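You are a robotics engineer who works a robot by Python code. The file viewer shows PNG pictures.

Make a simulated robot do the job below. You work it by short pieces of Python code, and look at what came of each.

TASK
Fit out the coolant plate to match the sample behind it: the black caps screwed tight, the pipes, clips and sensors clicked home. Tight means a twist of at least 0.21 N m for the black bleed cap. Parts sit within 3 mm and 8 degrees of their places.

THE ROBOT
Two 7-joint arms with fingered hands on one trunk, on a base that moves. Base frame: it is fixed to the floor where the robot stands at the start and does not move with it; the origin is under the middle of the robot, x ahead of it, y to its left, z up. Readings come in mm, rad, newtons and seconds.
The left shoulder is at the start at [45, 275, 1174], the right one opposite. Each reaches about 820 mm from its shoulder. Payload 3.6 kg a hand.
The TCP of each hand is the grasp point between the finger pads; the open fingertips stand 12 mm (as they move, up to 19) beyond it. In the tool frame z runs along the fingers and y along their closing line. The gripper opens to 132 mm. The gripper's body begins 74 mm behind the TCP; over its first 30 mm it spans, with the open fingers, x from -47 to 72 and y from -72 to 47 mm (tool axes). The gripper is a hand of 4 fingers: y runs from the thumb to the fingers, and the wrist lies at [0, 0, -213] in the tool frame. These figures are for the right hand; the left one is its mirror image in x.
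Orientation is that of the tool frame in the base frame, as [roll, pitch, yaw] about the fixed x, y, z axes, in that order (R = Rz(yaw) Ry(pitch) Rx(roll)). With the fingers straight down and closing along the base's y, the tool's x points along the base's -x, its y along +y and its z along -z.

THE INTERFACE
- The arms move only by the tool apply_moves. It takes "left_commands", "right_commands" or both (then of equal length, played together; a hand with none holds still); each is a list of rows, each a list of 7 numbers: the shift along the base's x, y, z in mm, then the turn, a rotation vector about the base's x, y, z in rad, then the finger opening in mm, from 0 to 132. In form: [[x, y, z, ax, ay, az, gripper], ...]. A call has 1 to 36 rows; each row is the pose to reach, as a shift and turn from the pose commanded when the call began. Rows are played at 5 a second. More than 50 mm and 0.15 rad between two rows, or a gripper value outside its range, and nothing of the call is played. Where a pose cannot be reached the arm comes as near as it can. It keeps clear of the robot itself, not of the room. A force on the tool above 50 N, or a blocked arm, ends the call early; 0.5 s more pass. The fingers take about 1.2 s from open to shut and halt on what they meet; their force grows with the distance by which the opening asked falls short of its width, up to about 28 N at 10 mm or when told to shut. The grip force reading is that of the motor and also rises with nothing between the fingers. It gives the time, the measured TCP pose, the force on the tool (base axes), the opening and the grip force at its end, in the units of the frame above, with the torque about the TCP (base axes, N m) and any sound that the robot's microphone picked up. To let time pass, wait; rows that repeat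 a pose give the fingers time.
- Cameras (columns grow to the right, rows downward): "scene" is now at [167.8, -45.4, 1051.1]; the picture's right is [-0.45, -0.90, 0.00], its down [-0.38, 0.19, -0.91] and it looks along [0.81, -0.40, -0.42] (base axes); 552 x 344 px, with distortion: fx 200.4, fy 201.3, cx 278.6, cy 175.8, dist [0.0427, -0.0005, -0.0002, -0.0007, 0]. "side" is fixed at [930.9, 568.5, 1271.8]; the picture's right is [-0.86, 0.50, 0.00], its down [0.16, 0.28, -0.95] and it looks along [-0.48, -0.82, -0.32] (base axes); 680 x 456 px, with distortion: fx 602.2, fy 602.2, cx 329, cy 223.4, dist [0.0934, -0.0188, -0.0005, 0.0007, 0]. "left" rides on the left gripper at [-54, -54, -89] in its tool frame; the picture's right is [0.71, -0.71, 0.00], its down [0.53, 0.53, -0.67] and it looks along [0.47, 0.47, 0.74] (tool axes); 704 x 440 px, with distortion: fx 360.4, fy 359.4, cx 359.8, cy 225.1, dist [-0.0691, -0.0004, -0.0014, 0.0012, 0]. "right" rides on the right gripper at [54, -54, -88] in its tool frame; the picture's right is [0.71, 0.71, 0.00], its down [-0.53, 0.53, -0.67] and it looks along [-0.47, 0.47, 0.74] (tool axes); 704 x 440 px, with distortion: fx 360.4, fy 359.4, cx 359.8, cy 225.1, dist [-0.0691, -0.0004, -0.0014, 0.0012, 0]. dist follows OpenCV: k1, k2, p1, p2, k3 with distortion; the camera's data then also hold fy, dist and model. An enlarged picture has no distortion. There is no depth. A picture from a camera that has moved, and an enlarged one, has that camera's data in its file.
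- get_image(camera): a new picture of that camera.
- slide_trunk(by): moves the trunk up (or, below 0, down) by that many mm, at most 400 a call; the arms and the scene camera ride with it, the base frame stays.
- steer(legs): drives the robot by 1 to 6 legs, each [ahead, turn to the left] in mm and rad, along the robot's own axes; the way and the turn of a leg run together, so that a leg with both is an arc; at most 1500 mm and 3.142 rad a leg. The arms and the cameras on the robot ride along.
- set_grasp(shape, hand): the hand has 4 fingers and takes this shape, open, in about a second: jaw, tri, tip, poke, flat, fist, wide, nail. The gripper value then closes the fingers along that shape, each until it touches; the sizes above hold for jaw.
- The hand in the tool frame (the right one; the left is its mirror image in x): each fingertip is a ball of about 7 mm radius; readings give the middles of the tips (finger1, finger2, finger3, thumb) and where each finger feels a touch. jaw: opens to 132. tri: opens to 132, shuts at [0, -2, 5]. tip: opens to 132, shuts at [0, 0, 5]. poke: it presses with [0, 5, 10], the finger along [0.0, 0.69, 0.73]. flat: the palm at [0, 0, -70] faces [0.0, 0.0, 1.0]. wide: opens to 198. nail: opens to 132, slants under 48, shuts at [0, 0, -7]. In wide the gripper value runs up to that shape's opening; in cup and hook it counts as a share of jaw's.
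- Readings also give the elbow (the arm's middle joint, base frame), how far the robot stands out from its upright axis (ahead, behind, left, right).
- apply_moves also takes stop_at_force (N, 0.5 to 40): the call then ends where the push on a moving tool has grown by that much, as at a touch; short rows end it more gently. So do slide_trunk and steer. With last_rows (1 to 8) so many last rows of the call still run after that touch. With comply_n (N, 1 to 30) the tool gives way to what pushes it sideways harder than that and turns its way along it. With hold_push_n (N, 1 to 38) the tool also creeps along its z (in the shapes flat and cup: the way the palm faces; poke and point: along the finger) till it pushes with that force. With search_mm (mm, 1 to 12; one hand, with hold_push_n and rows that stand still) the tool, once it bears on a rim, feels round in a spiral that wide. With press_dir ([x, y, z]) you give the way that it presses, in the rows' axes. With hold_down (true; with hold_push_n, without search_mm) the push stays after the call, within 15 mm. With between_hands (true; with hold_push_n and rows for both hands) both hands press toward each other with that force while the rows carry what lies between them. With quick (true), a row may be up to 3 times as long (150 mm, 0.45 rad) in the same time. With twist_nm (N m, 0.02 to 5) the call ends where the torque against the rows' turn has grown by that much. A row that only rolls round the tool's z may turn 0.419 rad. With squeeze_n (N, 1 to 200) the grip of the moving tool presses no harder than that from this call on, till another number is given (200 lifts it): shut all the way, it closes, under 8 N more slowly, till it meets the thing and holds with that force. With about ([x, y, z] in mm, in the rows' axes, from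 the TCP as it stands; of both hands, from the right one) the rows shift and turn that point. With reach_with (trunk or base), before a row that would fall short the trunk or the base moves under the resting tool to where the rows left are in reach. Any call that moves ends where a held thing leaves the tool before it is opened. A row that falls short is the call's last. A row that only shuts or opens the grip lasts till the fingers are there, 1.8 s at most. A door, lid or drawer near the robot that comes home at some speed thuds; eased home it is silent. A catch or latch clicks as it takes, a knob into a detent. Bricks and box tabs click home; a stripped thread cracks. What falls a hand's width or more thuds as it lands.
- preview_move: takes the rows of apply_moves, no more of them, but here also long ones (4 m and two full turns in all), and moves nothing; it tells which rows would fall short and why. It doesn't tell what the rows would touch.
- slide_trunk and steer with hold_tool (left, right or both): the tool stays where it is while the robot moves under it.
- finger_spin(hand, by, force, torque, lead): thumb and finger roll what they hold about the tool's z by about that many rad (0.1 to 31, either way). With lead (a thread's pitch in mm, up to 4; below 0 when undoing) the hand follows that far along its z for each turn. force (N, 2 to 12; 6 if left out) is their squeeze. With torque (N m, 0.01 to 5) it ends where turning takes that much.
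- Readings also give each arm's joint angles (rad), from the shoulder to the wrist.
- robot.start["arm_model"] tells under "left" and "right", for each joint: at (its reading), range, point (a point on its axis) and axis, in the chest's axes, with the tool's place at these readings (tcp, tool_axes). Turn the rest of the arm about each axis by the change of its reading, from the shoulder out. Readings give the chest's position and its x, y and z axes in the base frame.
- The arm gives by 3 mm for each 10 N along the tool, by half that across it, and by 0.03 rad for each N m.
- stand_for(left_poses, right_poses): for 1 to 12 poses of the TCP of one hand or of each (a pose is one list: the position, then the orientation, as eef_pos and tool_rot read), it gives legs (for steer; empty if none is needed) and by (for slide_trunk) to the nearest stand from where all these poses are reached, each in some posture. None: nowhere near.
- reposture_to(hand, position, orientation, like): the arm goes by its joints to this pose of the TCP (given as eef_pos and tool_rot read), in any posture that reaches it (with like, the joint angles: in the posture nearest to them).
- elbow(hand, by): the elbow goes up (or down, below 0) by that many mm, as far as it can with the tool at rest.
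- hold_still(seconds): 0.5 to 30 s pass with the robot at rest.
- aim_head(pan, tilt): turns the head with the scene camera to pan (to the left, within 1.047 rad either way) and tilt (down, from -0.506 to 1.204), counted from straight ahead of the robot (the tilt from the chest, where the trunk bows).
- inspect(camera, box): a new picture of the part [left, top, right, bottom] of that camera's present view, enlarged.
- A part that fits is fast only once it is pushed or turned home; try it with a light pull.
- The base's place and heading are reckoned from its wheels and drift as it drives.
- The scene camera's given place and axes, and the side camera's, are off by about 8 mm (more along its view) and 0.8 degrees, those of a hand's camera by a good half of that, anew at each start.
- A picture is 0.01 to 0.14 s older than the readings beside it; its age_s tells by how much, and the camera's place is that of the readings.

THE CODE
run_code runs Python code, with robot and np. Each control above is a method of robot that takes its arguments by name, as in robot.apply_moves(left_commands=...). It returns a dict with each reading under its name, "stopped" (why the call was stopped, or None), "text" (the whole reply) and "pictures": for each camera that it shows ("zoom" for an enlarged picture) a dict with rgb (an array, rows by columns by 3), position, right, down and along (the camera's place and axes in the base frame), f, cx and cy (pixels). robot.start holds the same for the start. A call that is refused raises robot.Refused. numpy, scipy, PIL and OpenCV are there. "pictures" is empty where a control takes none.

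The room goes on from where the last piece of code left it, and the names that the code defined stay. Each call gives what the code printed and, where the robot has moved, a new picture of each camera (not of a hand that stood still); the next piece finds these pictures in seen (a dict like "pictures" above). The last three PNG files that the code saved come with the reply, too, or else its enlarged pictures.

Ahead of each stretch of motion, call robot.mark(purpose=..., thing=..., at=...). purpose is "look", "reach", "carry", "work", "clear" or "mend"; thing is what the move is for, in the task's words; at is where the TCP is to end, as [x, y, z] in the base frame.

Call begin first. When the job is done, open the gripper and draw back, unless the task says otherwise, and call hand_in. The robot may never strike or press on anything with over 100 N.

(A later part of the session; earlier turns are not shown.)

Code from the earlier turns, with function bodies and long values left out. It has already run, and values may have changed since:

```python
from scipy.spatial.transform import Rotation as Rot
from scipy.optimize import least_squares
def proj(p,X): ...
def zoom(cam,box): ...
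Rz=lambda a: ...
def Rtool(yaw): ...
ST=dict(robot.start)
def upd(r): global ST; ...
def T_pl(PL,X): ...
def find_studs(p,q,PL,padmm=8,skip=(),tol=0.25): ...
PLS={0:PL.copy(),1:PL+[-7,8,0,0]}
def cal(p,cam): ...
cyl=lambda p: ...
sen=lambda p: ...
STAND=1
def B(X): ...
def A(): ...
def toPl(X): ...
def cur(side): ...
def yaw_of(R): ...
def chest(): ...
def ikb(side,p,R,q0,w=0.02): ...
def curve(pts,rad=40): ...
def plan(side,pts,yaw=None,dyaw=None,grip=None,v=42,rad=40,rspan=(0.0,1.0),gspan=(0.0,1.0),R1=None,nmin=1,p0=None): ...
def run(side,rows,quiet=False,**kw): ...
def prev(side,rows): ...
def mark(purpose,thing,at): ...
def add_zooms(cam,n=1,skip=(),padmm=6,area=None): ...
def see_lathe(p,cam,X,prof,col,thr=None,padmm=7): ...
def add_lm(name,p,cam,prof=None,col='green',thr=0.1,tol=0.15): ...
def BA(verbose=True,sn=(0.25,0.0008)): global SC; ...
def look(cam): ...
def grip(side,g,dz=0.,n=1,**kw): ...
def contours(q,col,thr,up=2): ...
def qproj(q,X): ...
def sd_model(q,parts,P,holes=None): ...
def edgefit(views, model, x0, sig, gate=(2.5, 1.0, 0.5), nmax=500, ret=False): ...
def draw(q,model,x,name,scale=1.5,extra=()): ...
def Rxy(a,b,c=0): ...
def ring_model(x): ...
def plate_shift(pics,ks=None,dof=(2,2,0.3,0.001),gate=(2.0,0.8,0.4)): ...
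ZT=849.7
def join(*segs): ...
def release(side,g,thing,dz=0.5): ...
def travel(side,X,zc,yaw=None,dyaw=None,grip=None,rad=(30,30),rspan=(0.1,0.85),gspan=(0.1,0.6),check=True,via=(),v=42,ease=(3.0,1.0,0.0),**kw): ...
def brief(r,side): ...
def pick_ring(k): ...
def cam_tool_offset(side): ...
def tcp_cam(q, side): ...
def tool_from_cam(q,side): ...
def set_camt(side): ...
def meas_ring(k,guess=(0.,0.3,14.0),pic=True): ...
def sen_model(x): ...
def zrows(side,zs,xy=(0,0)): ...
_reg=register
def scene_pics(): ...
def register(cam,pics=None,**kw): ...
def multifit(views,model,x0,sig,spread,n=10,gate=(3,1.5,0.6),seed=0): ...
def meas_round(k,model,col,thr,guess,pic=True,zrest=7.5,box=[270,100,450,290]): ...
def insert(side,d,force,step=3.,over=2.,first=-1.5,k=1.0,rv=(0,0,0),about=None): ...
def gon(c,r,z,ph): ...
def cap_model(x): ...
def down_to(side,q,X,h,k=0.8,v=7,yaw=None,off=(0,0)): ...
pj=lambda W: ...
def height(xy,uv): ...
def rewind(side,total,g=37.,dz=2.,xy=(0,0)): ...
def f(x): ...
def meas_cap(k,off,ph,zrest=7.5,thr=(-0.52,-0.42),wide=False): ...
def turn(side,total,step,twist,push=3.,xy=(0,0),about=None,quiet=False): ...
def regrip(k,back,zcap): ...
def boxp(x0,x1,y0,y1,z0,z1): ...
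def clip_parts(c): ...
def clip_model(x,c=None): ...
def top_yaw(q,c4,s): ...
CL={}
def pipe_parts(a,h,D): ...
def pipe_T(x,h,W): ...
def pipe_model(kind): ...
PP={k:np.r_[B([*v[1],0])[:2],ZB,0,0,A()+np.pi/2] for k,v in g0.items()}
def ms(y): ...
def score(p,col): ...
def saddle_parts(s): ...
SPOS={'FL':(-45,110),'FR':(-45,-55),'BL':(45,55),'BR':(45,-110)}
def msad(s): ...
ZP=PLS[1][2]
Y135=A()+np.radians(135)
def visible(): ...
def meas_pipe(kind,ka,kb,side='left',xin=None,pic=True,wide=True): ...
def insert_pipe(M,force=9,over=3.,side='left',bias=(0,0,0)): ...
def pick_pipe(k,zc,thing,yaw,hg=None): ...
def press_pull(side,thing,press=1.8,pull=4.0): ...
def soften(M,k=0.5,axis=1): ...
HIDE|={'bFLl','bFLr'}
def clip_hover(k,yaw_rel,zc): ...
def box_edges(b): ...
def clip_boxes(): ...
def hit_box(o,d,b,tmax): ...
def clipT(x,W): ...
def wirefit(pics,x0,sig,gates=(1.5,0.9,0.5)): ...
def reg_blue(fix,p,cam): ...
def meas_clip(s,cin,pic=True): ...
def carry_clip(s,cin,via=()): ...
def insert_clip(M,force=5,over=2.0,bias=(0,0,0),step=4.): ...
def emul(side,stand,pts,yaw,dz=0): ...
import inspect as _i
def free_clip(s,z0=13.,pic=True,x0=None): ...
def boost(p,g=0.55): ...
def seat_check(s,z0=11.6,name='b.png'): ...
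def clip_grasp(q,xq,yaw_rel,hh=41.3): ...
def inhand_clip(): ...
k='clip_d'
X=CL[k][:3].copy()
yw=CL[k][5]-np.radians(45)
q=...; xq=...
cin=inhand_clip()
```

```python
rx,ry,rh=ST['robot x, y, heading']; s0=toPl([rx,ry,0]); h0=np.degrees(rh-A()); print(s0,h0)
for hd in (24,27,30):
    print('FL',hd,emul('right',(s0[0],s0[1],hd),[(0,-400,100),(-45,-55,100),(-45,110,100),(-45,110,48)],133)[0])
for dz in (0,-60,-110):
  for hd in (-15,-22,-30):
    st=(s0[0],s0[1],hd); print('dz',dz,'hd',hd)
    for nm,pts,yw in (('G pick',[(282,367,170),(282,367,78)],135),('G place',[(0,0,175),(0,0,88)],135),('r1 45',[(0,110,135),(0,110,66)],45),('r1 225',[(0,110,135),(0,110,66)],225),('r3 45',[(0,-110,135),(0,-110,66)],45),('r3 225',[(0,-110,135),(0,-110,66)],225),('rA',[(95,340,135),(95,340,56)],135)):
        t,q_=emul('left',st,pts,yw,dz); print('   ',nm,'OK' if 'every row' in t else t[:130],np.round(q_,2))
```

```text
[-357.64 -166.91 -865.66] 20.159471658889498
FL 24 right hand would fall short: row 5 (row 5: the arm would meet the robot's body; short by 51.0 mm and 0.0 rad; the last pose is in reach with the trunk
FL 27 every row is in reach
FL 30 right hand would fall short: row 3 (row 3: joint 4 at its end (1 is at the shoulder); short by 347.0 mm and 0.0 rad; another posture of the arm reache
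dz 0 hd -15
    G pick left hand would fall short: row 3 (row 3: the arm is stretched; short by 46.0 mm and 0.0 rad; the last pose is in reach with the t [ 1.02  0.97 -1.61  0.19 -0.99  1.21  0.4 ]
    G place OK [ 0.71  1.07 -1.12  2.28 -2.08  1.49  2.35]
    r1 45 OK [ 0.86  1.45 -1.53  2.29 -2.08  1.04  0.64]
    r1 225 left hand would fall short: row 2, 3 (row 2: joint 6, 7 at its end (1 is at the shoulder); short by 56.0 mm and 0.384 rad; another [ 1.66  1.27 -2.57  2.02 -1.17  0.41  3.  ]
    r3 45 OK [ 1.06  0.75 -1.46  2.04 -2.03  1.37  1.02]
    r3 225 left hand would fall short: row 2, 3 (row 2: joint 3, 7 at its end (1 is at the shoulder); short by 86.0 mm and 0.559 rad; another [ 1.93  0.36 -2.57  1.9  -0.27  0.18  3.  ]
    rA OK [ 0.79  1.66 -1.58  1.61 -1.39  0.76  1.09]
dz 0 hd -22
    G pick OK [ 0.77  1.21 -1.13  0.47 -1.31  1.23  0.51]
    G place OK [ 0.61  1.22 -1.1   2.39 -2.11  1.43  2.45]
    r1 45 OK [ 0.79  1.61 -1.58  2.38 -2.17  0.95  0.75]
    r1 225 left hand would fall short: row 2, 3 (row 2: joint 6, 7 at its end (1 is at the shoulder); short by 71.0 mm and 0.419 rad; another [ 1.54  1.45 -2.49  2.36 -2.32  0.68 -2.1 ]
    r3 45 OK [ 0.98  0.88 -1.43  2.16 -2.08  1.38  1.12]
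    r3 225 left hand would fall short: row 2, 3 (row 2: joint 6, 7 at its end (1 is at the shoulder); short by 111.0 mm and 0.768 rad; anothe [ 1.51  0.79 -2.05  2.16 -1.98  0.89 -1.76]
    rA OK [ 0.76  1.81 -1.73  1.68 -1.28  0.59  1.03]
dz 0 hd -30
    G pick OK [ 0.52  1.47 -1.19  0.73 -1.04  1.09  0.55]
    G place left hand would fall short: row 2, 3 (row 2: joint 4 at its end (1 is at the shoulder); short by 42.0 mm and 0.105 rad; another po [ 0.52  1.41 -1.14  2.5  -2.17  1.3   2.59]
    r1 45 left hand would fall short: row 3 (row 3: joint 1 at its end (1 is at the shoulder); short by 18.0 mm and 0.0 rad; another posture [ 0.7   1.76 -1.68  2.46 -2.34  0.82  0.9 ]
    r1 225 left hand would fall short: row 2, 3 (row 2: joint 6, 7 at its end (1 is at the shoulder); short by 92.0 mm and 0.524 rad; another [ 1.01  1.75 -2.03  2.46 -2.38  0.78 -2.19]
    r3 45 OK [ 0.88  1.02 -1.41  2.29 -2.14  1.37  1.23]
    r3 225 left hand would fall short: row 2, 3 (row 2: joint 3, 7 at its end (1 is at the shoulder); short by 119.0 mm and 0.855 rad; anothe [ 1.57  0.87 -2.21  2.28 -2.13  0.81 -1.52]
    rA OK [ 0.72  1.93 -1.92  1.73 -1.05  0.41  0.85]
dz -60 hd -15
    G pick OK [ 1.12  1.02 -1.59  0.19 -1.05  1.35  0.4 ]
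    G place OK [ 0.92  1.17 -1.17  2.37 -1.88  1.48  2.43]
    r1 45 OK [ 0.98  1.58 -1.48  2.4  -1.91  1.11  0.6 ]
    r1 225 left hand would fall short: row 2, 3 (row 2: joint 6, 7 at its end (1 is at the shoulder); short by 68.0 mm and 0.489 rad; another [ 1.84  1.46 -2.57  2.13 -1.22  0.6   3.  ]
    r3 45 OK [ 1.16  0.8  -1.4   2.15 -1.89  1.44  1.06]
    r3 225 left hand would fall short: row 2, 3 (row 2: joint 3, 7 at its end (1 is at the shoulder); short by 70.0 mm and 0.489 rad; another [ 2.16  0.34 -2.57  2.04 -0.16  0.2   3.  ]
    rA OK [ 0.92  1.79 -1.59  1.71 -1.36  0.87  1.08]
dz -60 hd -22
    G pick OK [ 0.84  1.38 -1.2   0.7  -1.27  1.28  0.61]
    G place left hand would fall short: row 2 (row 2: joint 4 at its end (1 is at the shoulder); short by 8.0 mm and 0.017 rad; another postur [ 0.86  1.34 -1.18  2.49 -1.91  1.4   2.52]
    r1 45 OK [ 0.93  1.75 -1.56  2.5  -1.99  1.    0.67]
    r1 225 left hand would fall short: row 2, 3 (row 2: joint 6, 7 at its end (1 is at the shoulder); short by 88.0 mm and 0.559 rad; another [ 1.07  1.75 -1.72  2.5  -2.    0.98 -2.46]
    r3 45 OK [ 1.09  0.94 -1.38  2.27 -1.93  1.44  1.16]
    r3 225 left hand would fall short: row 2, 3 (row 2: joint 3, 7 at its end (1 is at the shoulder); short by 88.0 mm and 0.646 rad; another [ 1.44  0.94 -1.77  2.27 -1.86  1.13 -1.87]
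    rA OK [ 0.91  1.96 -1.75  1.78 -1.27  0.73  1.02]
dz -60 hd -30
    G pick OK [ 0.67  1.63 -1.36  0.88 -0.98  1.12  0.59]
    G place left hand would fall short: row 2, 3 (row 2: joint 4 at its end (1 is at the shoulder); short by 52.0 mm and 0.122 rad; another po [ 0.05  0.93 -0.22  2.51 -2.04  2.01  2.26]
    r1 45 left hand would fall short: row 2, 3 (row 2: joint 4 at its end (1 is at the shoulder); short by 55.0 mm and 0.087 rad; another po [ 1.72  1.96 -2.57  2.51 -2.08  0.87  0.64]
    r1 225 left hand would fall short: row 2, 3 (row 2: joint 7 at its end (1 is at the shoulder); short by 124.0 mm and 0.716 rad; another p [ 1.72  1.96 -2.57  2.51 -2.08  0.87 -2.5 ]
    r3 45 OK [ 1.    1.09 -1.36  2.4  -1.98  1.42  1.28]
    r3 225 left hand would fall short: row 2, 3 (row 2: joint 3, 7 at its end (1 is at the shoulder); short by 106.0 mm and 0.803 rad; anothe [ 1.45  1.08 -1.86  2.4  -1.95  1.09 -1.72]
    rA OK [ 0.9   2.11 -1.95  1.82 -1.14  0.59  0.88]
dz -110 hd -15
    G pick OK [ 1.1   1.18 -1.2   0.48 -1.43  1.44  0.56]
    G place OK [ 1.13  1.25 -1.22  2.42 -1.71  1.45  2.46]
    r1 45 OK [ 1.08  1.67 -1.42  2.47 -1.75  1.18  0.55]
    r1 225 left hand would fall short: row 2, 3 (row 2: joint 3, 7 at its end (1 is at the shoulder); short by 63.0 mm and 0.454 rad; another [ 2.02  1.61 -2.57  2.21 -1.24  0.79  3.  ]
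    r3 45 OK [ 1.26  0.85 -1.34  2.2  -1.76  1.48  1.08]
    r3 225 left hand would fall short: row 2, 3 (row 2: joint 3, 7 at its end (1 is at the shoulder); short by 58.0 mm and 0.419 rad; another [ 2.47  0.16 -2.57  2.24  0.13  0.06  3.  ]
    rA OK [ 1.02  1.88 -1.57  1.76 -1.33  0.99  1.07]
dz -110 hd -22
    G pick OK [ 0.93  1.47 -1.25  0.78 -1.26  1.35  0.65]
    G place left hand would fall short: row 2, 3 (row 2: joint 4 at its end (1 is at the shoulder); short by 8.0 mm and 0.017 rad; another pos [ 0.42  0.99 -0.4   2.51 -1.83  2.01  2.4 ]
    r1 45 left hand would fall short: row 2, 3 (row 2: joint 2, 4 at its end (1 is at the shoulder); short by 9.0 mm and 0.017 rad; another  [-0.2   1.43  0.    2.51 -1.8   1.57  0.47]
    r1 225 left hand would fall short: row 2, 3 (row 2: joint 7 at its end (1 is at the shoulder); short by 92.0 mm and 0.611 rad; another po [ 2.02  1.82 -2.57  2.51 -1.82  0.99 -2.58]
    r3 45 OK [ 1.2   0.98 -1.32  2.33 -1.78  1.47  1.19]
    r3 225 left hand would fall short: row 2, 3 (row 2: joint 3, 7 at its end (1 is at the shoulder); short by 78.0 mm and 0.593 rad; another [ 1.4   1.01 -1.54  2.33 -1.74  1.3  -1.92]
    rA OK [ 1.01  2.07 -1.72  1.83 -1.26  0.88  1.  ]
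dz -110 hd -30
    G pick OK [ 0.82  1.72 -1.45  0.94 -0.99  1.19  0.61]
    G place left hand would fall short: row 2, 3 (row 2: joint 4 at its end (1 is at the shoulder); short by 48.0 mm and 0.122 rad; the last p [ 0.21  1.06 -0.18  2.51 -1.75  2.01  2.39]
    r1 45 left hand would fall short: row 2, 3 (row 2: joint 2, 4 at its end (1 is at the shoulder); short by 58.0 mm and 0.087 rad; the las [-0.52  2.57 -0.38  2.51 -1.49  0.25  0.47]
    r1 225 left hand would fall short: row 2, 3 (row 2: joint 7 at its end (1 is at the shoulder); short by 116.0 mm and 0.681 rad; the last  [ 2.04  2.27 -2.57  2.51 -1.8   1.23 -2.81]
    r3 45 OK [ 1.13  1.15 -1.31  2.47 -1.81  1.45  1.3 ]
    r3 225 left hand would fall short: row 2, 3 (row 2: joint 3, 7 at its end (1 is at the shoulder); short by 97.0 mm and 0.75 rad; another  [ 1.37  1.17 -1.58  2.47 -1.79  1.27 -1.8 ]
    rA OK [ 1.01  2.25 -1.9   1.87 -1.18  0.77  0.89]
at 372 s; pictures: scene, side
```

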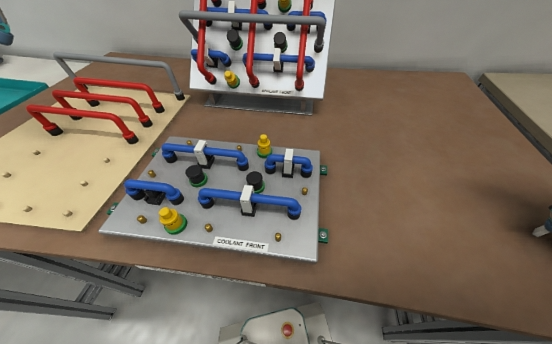

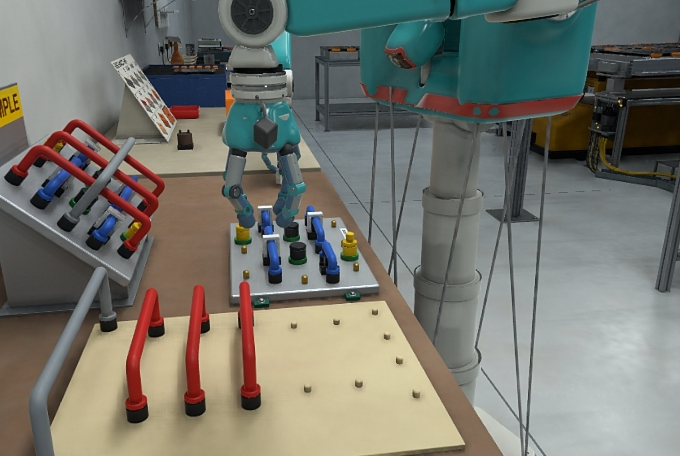

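```python
dh=np.radians(8.5); ax=np.array([s0[0],s0[1],0.]); Xb=ax+Rz(-dh)@(np.array([*SPOS['FL'],0.])-ax); Xb[2]=96
yw=A()-cin[1]; yw+=np.round((Y135-yw)/np.pi)*np.pi; yw-=dh; print(Xb,np.degrees(yw-A()))
P,R=cur('right'); rows=plan('right',[np.r_[P[:2],ZP+75],B([15,-330,92]),B([0,-100,100]),B(Xb)],yaw=yw,rad=[25,80,60],rspan=(0.1,0.8))
ok=prev('right',rows+[rows[-1][:2]+[rows[-1][2]-48]+rows[-1][3:]]) if len(rows)<36 else False
if ok:
    mark('carry','white clip',B([*SPOS['FL'],51])); r=run('right',rows)
```

```text
[-7.5  60.75 96.  ] 124.52906398155986
19 rows: every row is in reach
t=376.1 right pl=[-6.25 61.41 95.34] yaw=124.70 tilt=[1.1 8.1] F=[-0.6, -0.6, 0.2] M=[-0.03, -0.02, -0.02] w=27.5 gf=11.9
   tips=[[13.9, -0.1, 2.7], [0.6, 16.2, 3.5], [-16.3, 0.4, 1.9], [-0.1, -16.9, 4.1]] q=[1.316, -0.014, -1.337, 1.11, -1.868, 1.44, 1.114] stop=None ['right_touch: [[9.3, -2.8, 4.0], [-3.8, 13.4, 4.3], [-12.6, 3.1, 4.4], [2.8, -13.6, 3.4]]']
at 376 s; pictures: scene, right, side
```

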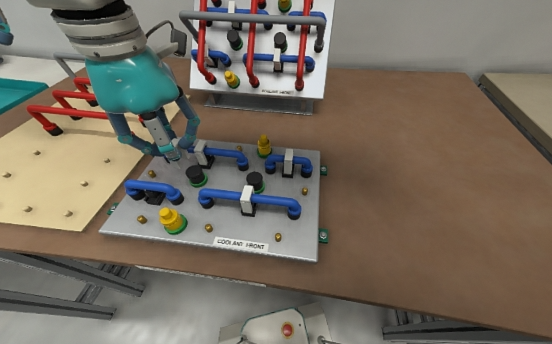

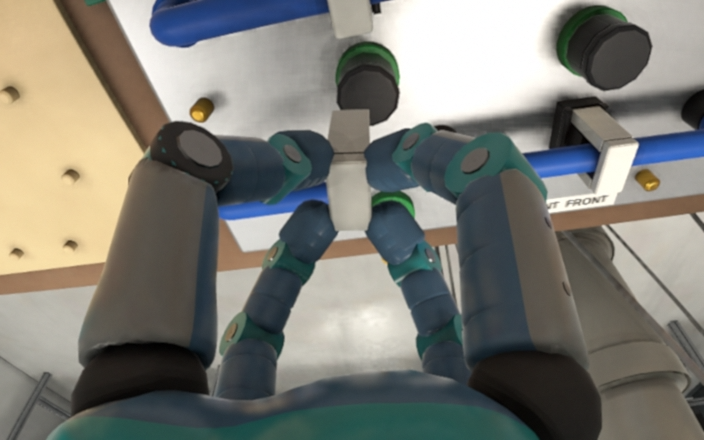

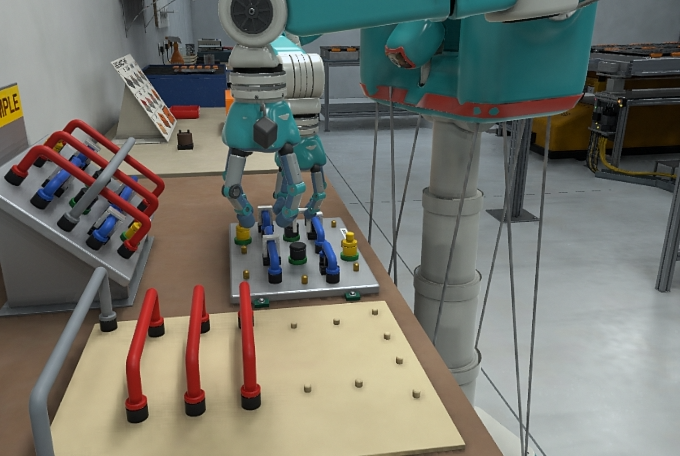

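```python
cin=inhand_clip()
mark('carry','white clip',B([*SPOS['FL'],96]))
r=upd(robot.steer(legs=[[0,float(dh)]])); print(r['stopped'],r['robot x, y, heading']); brief(r,'right'); print(toPl(cur('left')[0]))
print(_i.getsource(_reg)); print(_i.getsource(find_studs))
```

```text
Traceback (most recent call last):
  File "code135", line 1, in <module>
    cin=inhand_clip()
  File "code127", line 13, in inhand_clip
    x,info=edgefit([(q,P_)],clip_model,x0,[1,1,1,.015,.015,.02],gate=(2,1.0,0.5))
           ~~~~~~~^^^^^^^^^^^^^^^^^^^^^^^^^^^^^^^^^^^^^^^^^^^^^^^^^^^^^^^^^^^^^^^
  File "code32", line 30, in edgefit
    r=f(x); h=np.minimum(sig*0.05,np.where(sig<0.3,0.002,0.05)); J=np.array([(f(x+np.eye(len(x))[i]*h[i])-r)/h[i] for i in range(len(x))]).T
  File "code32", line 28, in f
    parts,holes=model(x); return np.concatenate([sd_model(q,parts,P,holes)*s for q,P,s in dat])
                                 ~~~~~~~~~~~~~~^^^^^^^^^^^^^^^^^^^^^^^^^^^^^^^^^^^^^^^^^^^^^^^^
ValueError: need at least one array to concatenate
at 376 s; pictures: 870_zoom.png
```

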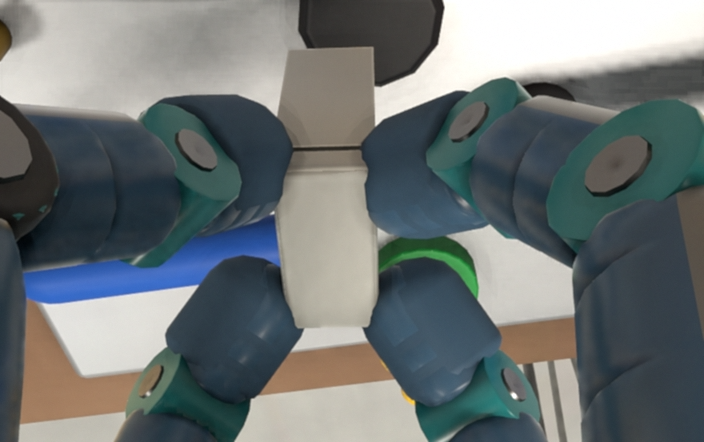

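```python
mark('carry','white clip',B([*SPOS['FL'],96]))
r=upd(robot.steer(legs=[[0,float(dh)]])); print(r['stopped'],r['robot x, y, heading']); brief(r,'right'); print(toPl(cur('left')[0]))
```

```text
None [69.1, -369.8, 0.138]
t=377.8 right pl=[-42.69 102.16  95.34] yaw=133.30 tilt=[0.5 4.1] F=[-0.3, 0.4, -0.6] M=[0.02, 0.02, -0.02] w=27.4 gf=12.1
   tips=[[13.9, -0.1, 2.7], [0.6, 16.2, 3.5], [-16.3, 0.4, 1.9], [-0.1, -16.9, 4.1]] q=[1.314, -0.009, -1.339, 1.117, -1.869, 1.438, 1.117] stop=None ['right_touch: [[11.1, -3.1, 3.6], [-2.5, 12.4, 4.1], [-13.3, 3.3, 3.5], [3.6, -13.8, 3.2]]']
[-11.64 394.66 189.04]
at 378 s; pictures: scene, right, left, side
```

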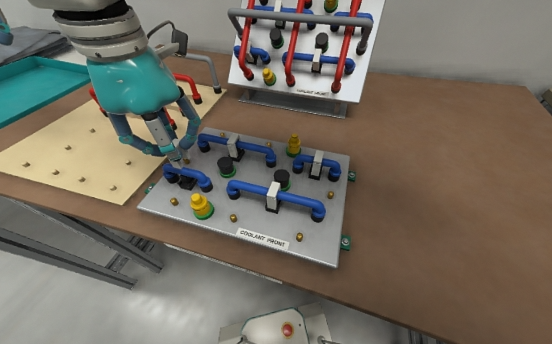

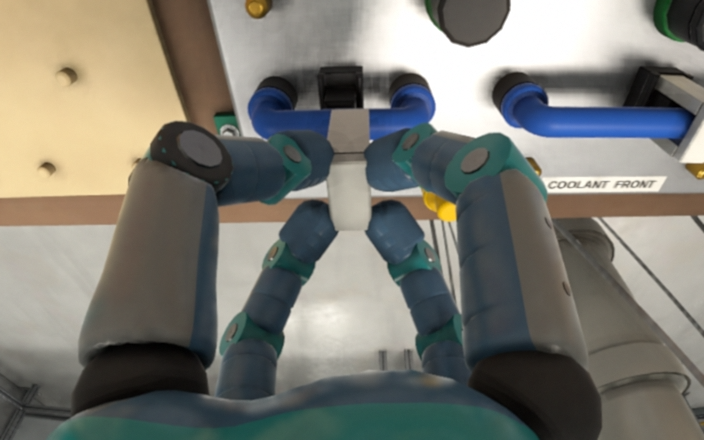

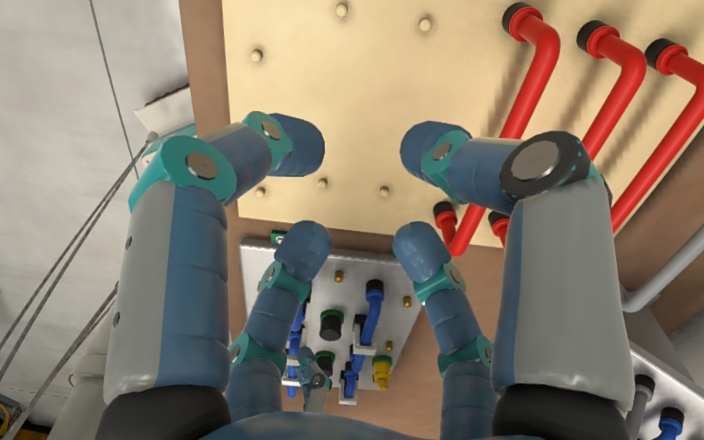

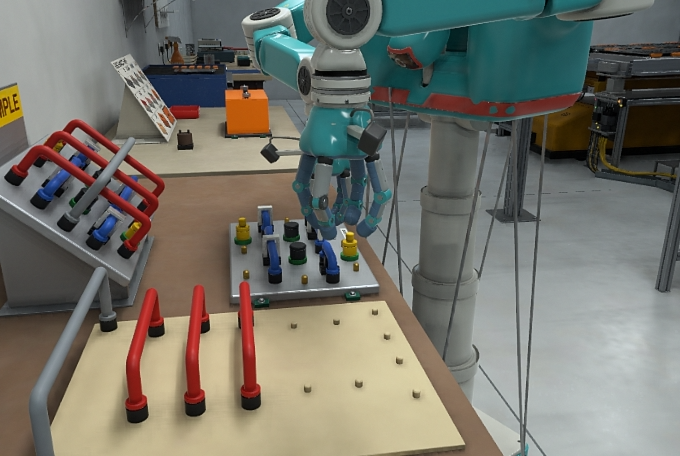

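```python
def restand(new,hands=('right',),pad=10):
    global STAND,Y135
    old=PLS[STAND].copy(); PLS[new]=old.copy(); STAND=new
    pics=[('scene',p) for p in scene_pics()]+[(h,look(h)) for h in hands]
    for it,pd_ in enumerate((pad,4)):
        obs=[]
        for cam,p in pics:
            q=cal(p,cam); o=find_studs(p,q,PLS[new],padmm=pd_,skip=HIDE,tol=0.3)
            obs+=[(cam,q,k,v) for k,v in o.items()]
        def f(x,det=False):
            r=[]
            for cam,q,k,v in obs:
                W=T_pl(x,v['m']); dep=(W[0]-q['position'])@q['along']; e=(proj(q,W)[0]-v['uv'])*dep/q['f']; r.append(e)
                if det: print(cam,k,e)
            return np.r_[np.concatenate(r),(x[2]-old[2])/1.0]
        s=least_squares(f,PLS[new],x_scale=[1,1,1,.003],loss='soft_l1',f_scale=0.7); PLS[new]=s.x
    f(s.x,True); print('plate',s.x[:3],np.degrees(s.x[3]),'shift',s.x[:3]-old[:3],np.degrees(s.x[3]-old[3]))
    Y135=A()+np.radians(135); return old
PPl={k:np.r_[toPl(v[:3]),v[3],v[4],v[5]-A()] for k,v in PP.items()}
old=restand(2)
rx,ry,rh=ST['robot x, y, heading']; print(toPl([rx,ry,0]),np.degrees(rh-A()),toPl(cur('right')[0]))
```

```text
scene r1f [-0.01 -0.11]
scene r2b [-0.17  1.29]
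scene r2f [ 0.15 -0.1 ]
scene r3f [ 0.11 -0.02]
scene gl [-0.15 -1.7 ]
scene r2b [-0.19  1.4 ]
scene r2f [ 0.12 -0.1 ]
scene r3f [0.08 0.01]
scene gr [ 0.06 -0.15]
plate [ 459.84 -331.53  865.87] -20.9783129686687 shift [-0.37 -0.06  0.21] 0.04059538291703155
[-351.14 -175.62 -865.87] 28.885130541474062 [-42.29 102.38  95.13]
at 378 s; pictures: 874_zoom.png, 875_zoom.png
```

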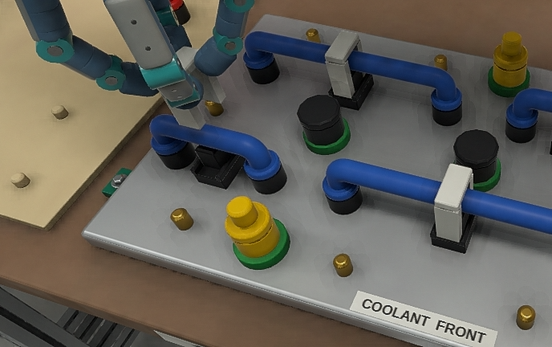

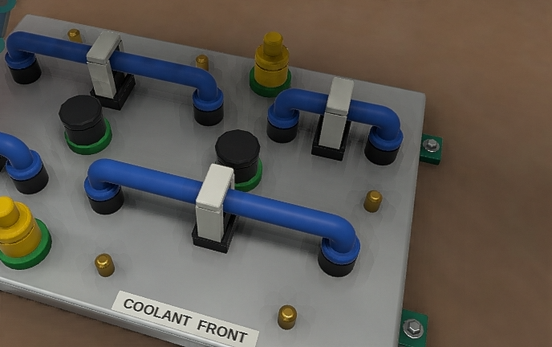

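```python
yw=A()-cin[1]; yw+=np.round((Y135-yw)/np.pi)*np.pi; T=B([*SPOS['FL'],47])-Rtool(yw)@cin[0]
rows=plan('right',[np.r_[T[:2],T[2]+4],T],yaw=yw,v=5,rad=3)
ok=prev('right',rows+[rows[-1][:2]+[rows[-1][2]-40]+rows[-1][3:]])
if ok:
    mark('carry','white clip',B([*SPOS['FL'],51])); r=run('right',rows); M=meas_clip('FL',cin); print(Rz(-A())@M['d'])
```

```text
5 rows: every row is in reach
t=379.0 right pl=[-46.84 110.06  87.43] yaw=133.31 tilt=[0.5 4.1] F=[-0.8, -0.9, 0.2] M=[0.0, -0.01, -0.01] w=27.6 gf=11.7
   tips=[[13.9, -0.1, 2.7], [0.6, 16.2, 3.5], [-16.3, 0.4, 1.9], [-0.1, -16.9, 4.1]] q=[1.312, -0.049, -1.346, 1.052, -1.873, 1.421, 1.093] stop=None ['right_touch: [[10.4, -2.7, 4.2], [-2.7, 13.1, 4.0], [-13.1, 3.0, 5.1], [2.4, -13.1, 3.6]]']
reg right [ 0.66 -0.28 -0.66] [-0.  -0.5 -0.1] inl 97 / 147 studs 2
reg scene [ 0.41  0.03 -0.46] [0.3 1.4 0.4] inl 502 / 870 studs 7
by tool [-1.94  1.35 37.59] hand [-0.68  1.33 37.31] both [-0.28  0.99 38.21] rv(plate) [13.6 -6.6 -7.5] [67, 38] 0.077
[  0.28  -0.99 -38.21]
at 379 s; pictures: scene, right, side, a.png, b.png
```

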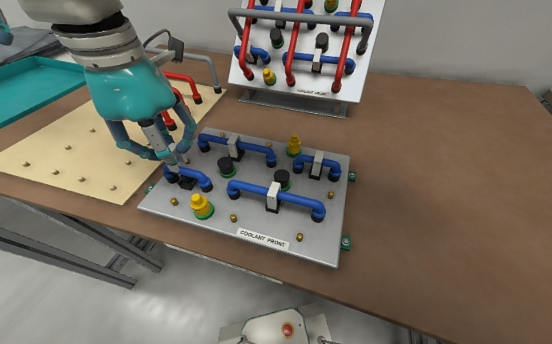

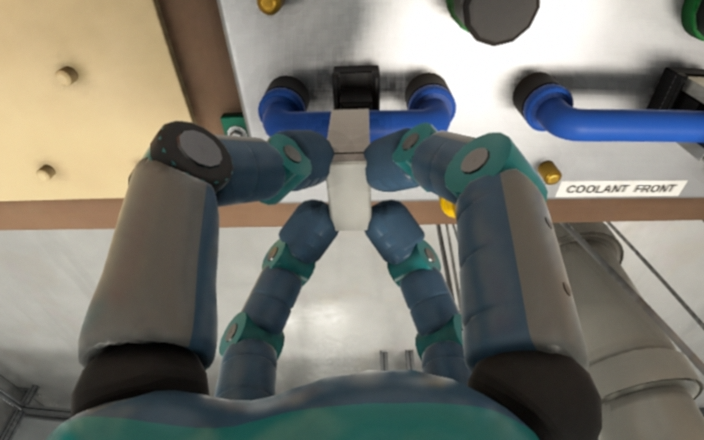

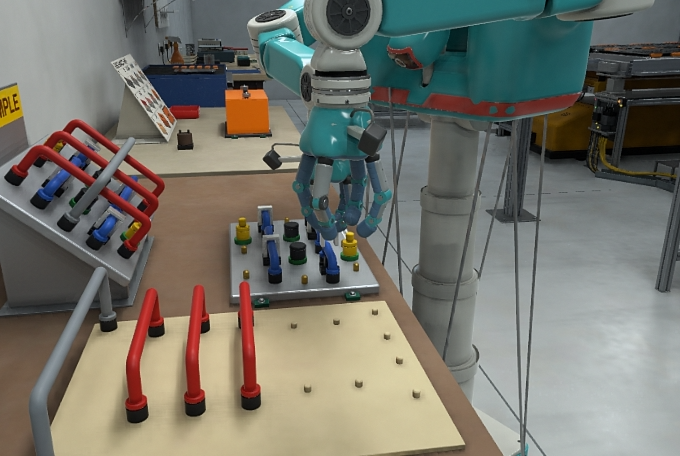

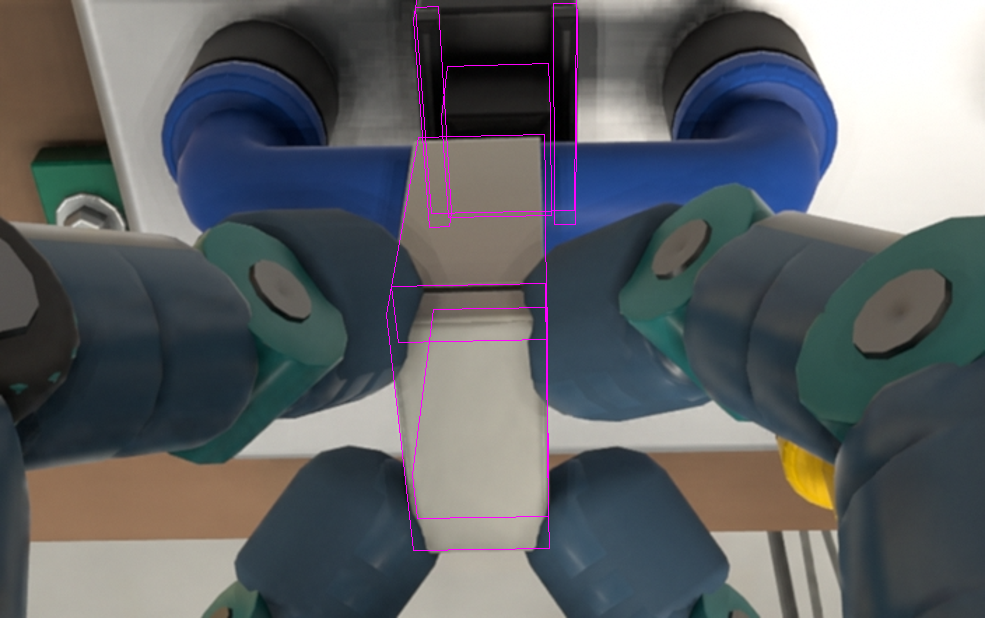

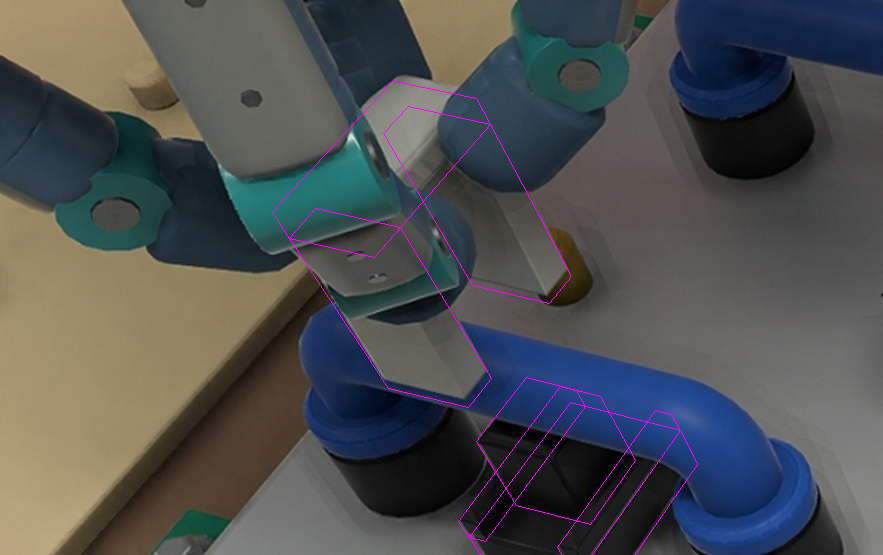

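```python
x0=M['x'].copy(); x0[2]+=0.8; x0[3:5]=0; x0[:2]=B([-45.4,111.3,0])[:2]
x,Pc=free_clip('FL',x0=x0); print(x[3:5])
```

```text
reg right [ 0.66 -0.26 -0.75] [ 0.  -0.7  0.2] inl 98 / 147 studs 2
reg scene [ 0.41  0.07 -0.41] [0.2 1.5 0.4] inl 497 / 868 studs 7
foot [ 0.18  1.34 39.43] top [ 0.13  1.33 77.93] yaw -179.5750538212792 tcp [-1.17  0.84 77.47] [60, 65] 0.068
[-0. -0.]
at 379 s; pictures: a.png, b.png
```

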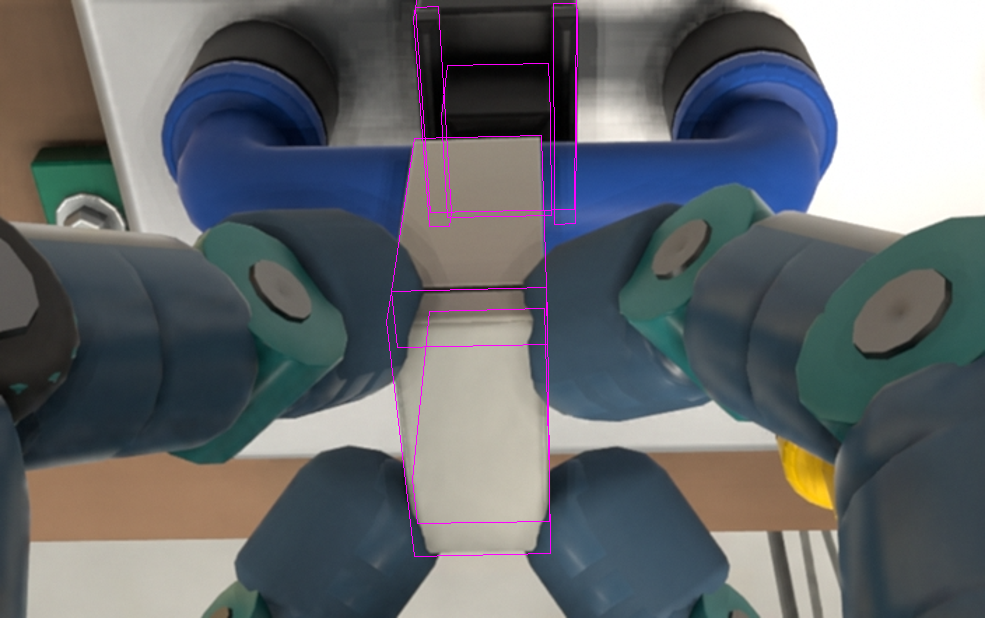

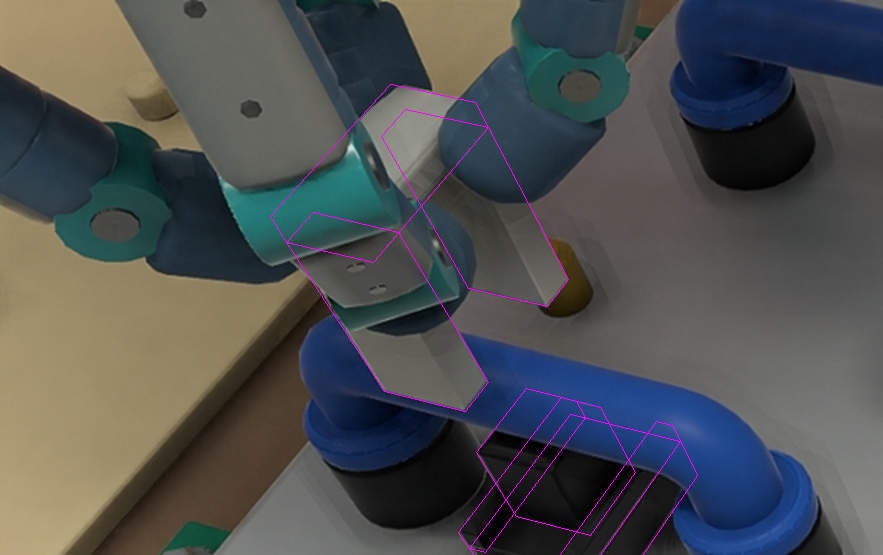

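```python
T=B([*SPOS['FL'],10.]); F=clipT(x,[0,0,0])[0]; d=T-F+Rz(A())@[0.2,0,0]
M=dict(d=d,rv=np.array([0,0,-0.007]),about=F-Pc,x=x)
mark('work','white clip',cur('right')[0]+d); r=insert_clip(M,force=5,over=2.0)
x,Pc=free_clip('FL',x0=np.r_[B([*SPOS['FL'],12.5]),0,0,A()+np.pi])
```

```text
t=382.2 right pl=[-44.86 108.79  50.33] yaw=132.85 tilt=[ 1.9 -2. ] F=[-0.3, 1.9, 0.3] M=[0.09, 0.01, 0.01] w=27.7 gf=11.6
   tips=[[13.9, -0.1, 2.7], [-0.6, 15.4, 3.3], [-16.3, 0.4, 1.9], [-0.1, -16.9, 4.1]] q=[1.26, -0.08, -1.393, 0.979, -1.906, 1.353, 1.07] stop=stopped in row 13 (right hand): the force on the tool changed by as much as was asked; the commanded pose now  ['right_touch: [[10.4, -1.8, 3.6], [-2.3, 13.8, 4.4], [-12.2, 3.6, 4.9], [3.1, -14.2, 3.5]]']
reg right [0.44 0.1  0.39] [-0.2  0.3 -0.5] inl 107 / 160 studs 2
reg scene [ 0.45  0.02 -0.5 ] [0.3 1.5 0.5] inl 491 / 833 studs 7
foot [ 0.42 -0.85  3.19] top [ 0.78 -1.33 41.69] yaw 180.8346609913434 tcp [ 0.03 -2.02 41.93] [92, 49] 0.067
at 382 s; pictures: scene, right, side, a.png, b.png
```

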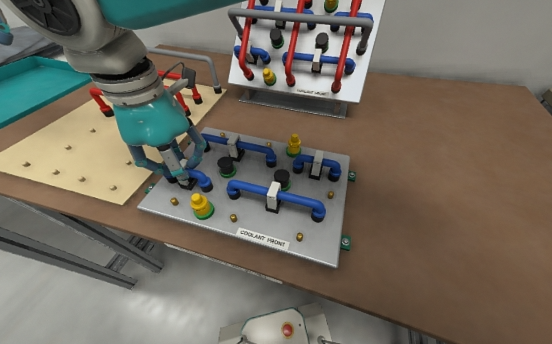

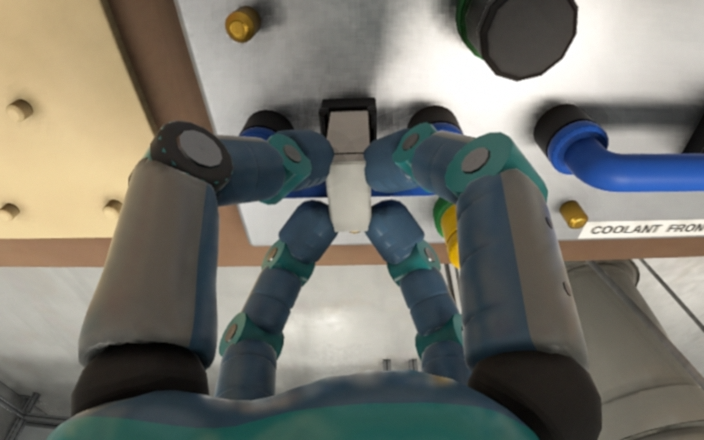

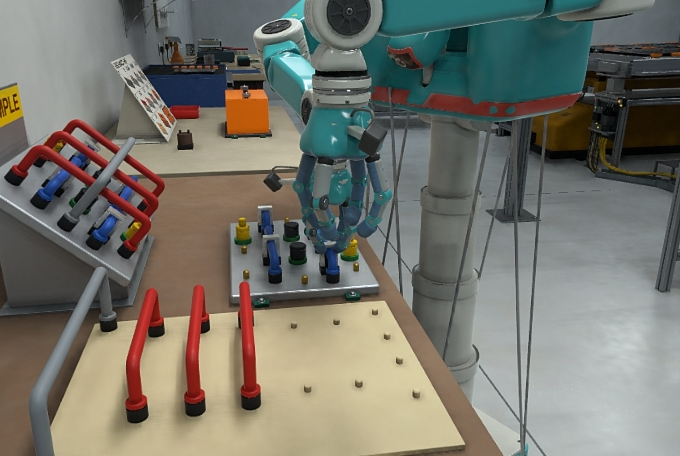

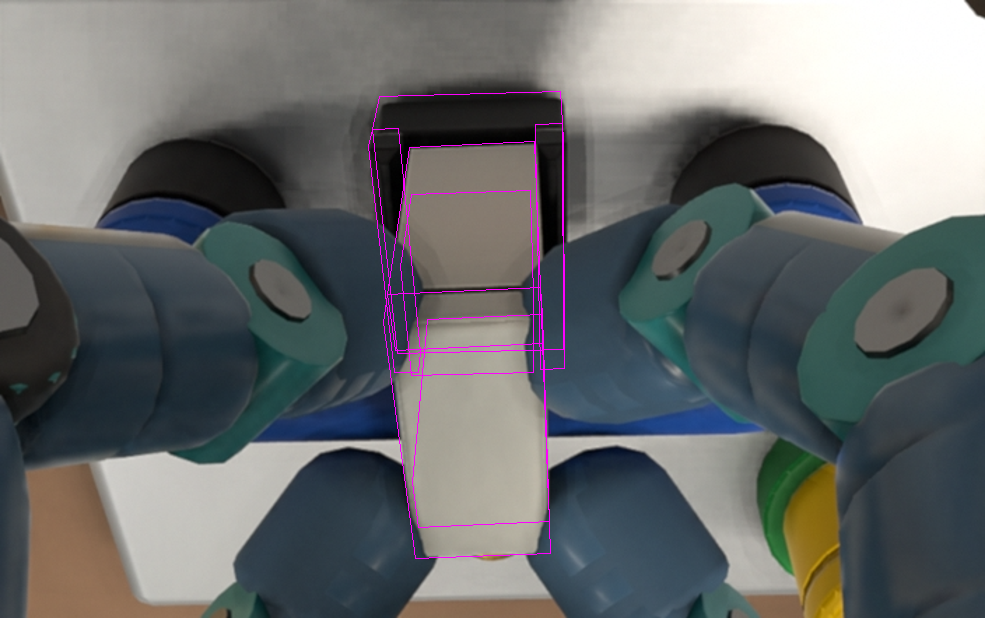

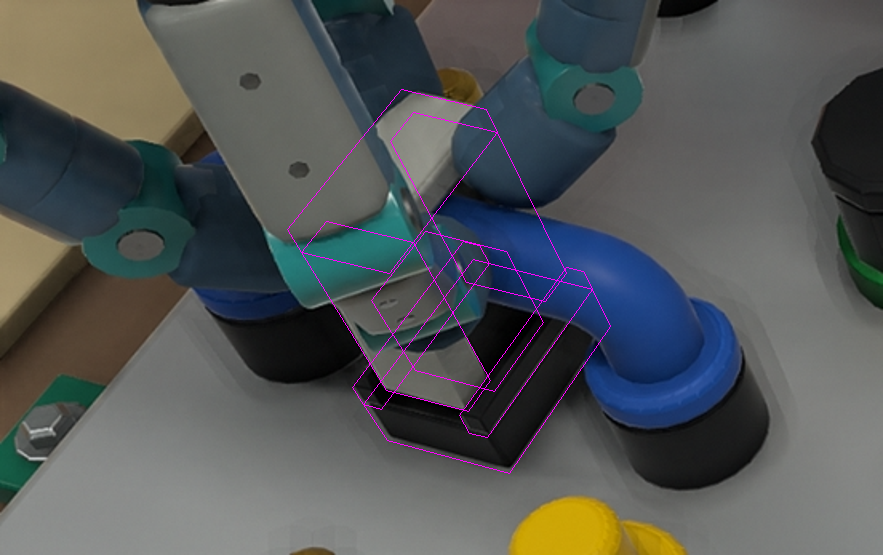

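```python
P,R=cur('right'); mark('reach','white clip',B([*SPOS['FL'],68]))
d1=Rz(A())@[-0.3,1.1,0]
r=run('right',[[float(d1[0]),float(d1[1]),0,0,0,-0.01,0.],[float(d1[0]),float(d1[1]),0,0,0,-0.01,44.]],quiet=True); brief(r,'right')
d=B([*SPOS['FL'],68])-Pc-d1; rv=Rot.from_matrix(Rtool(Y135)@cur('right')[1].T).as_rotvec()
rows=[[float(v) for v in np.r_[d*[k,k,kz],rv*k,g]] for k,kz,g in ((0.2,0.45,44),(0.7,0.9,44),(1,1,30),(1,1,2))]
r=run('right',rows)
x,Pc=free_clip('FL',x0=np.r_[B([*SPOS['FL'],12.3]),0,0,A()+np.pi])
```

```text
t=383.6 right pl=[-43.99 109.87  51.03] yaw=132.34 tilt=[ 0.9 -2.4] F=[0.5, -0.7, 0.9] M=[-0.01, 0.01, 0.05] w=44.0 gf=0.1
   tips=[[27.8, -1.7, 5.6], [-0.4, 28.1, 5.4], [-28.1, -0.7, 4.6], [-0.6, -28.2, 5.2]] q=[1.262, -0.087, -1.389, 0.967, -1.904, 1.354, 1.072] stop=None []
t=386.4 right pl=[-45.68 109.54  66.03] yaw=134.80 tilt=[-1.6  1.1] F=[0.3, 0.7, -0.5] M=[-0.02, -0.01, -0.02] w=0.1 gf=12.4
   tips=[[7.5, 0.6, 5.9], [0.0, 6.1, 5.2], [-6.8, -0.5, 6.6], [0.8, -4.6, 6.4]] q=[1.286, -0.068, -1.377, 1.007, -1.887, 1.379, 1.047] stop=None []
reg right [0.68 0.33 0.14] [ 0.  -0.1 -0.4] inl 102 / 160 studs 2
reg scene [ 0.4  -0.02 -0.64] [0.4 1.2 0.4] inl 475 / 792 studs 6
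foot [ 0.42 -0.1   2.86] top [ 0.39 -0.27 41.36] yaw 179.9477408448408 tcp [-0.43 -0.06 57.58] [103, 108] 0.103
at 386 s; pictures: scene, right, side, a.png, b.png
```

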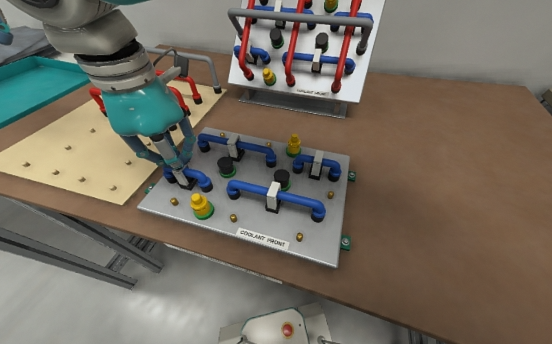

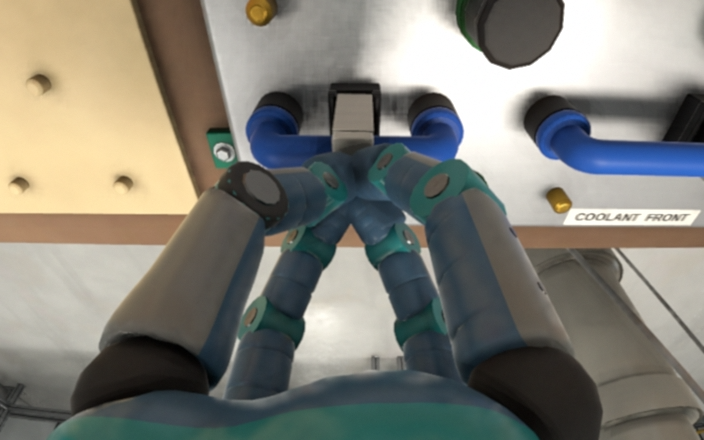

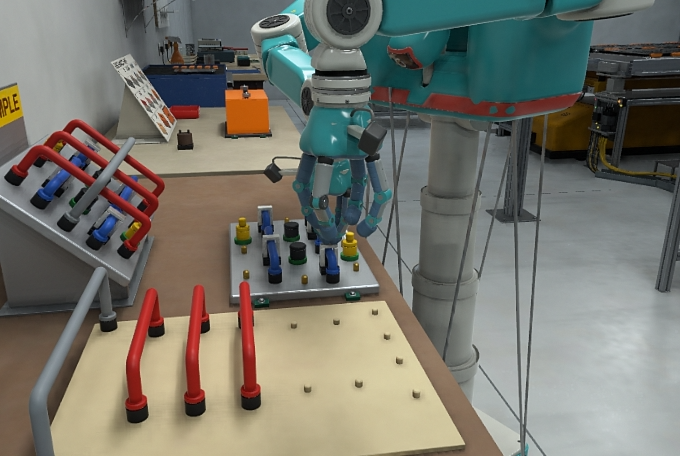

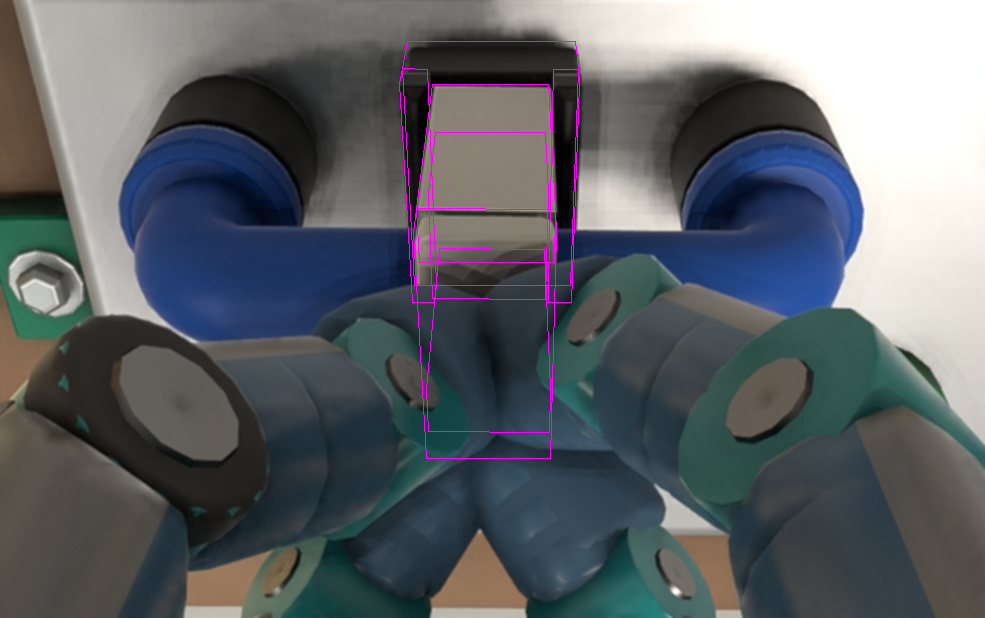

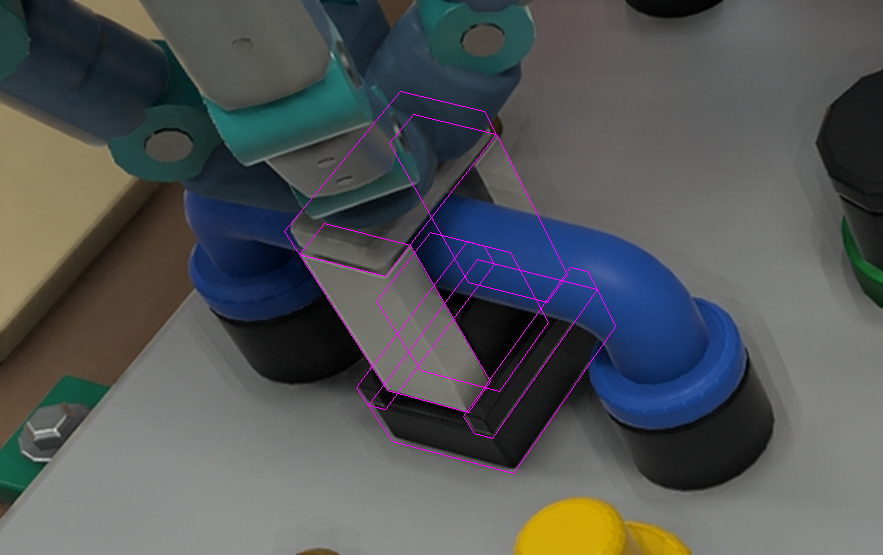

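```python
mark('work','white clip',B([*SPOS['FL'],65])); d=Rz(A())@[0.4,0,0]
r=run('right',zrows('right',[-1.5,-3.2,-5,-6.7,-8],xy=d[:2]),stop_at_force=9)
x,Pc=free_clip('FL',x0=np.r_[B([*SPOS['FL'],11.8]),0,0,A()+np.pi])
```

```text
t=388.1 right pl=[-45.75 110.27  63.23] yaw=134.80 tilt=[-0.7 -0.9] F=[0.5, -0.3, 3.3] M=[0.03, 0.02, 0.01] w=0.1 gf=12.3
   tips=[[7.5, 0.6, 5.9], [0.0, 6.1, 5.2], [-5.3, 0.1, 6.0], [0.8, -4.6, 6.4]] q=[1.283, -0.075, -1.382, 0.997, -1.888, 1.372, 1.044] stop=stopped in row 5 (right hand): the force on the tool changed by as much as was asked; the commanded pose now l ['heard: snap']
reg right [ 0.53 -0.03 -0.88] [ 0.1 -0.5 -0.4] inl 105 / 160 studs 2
reg scene [ 0.48  0.2  -0.49] [-0.1  1.5  0. ] inl 476 / 789 studs 6
foot [ 0.12 -0.15  1.67] top [ 0.01 -0.26 40.17] yaw 179.82686558924948 tcp [-1.1  -0.11 54.49] [100, 102] 0.083
at 388 s; pictures: scene, right, side, a.png, b.png
```

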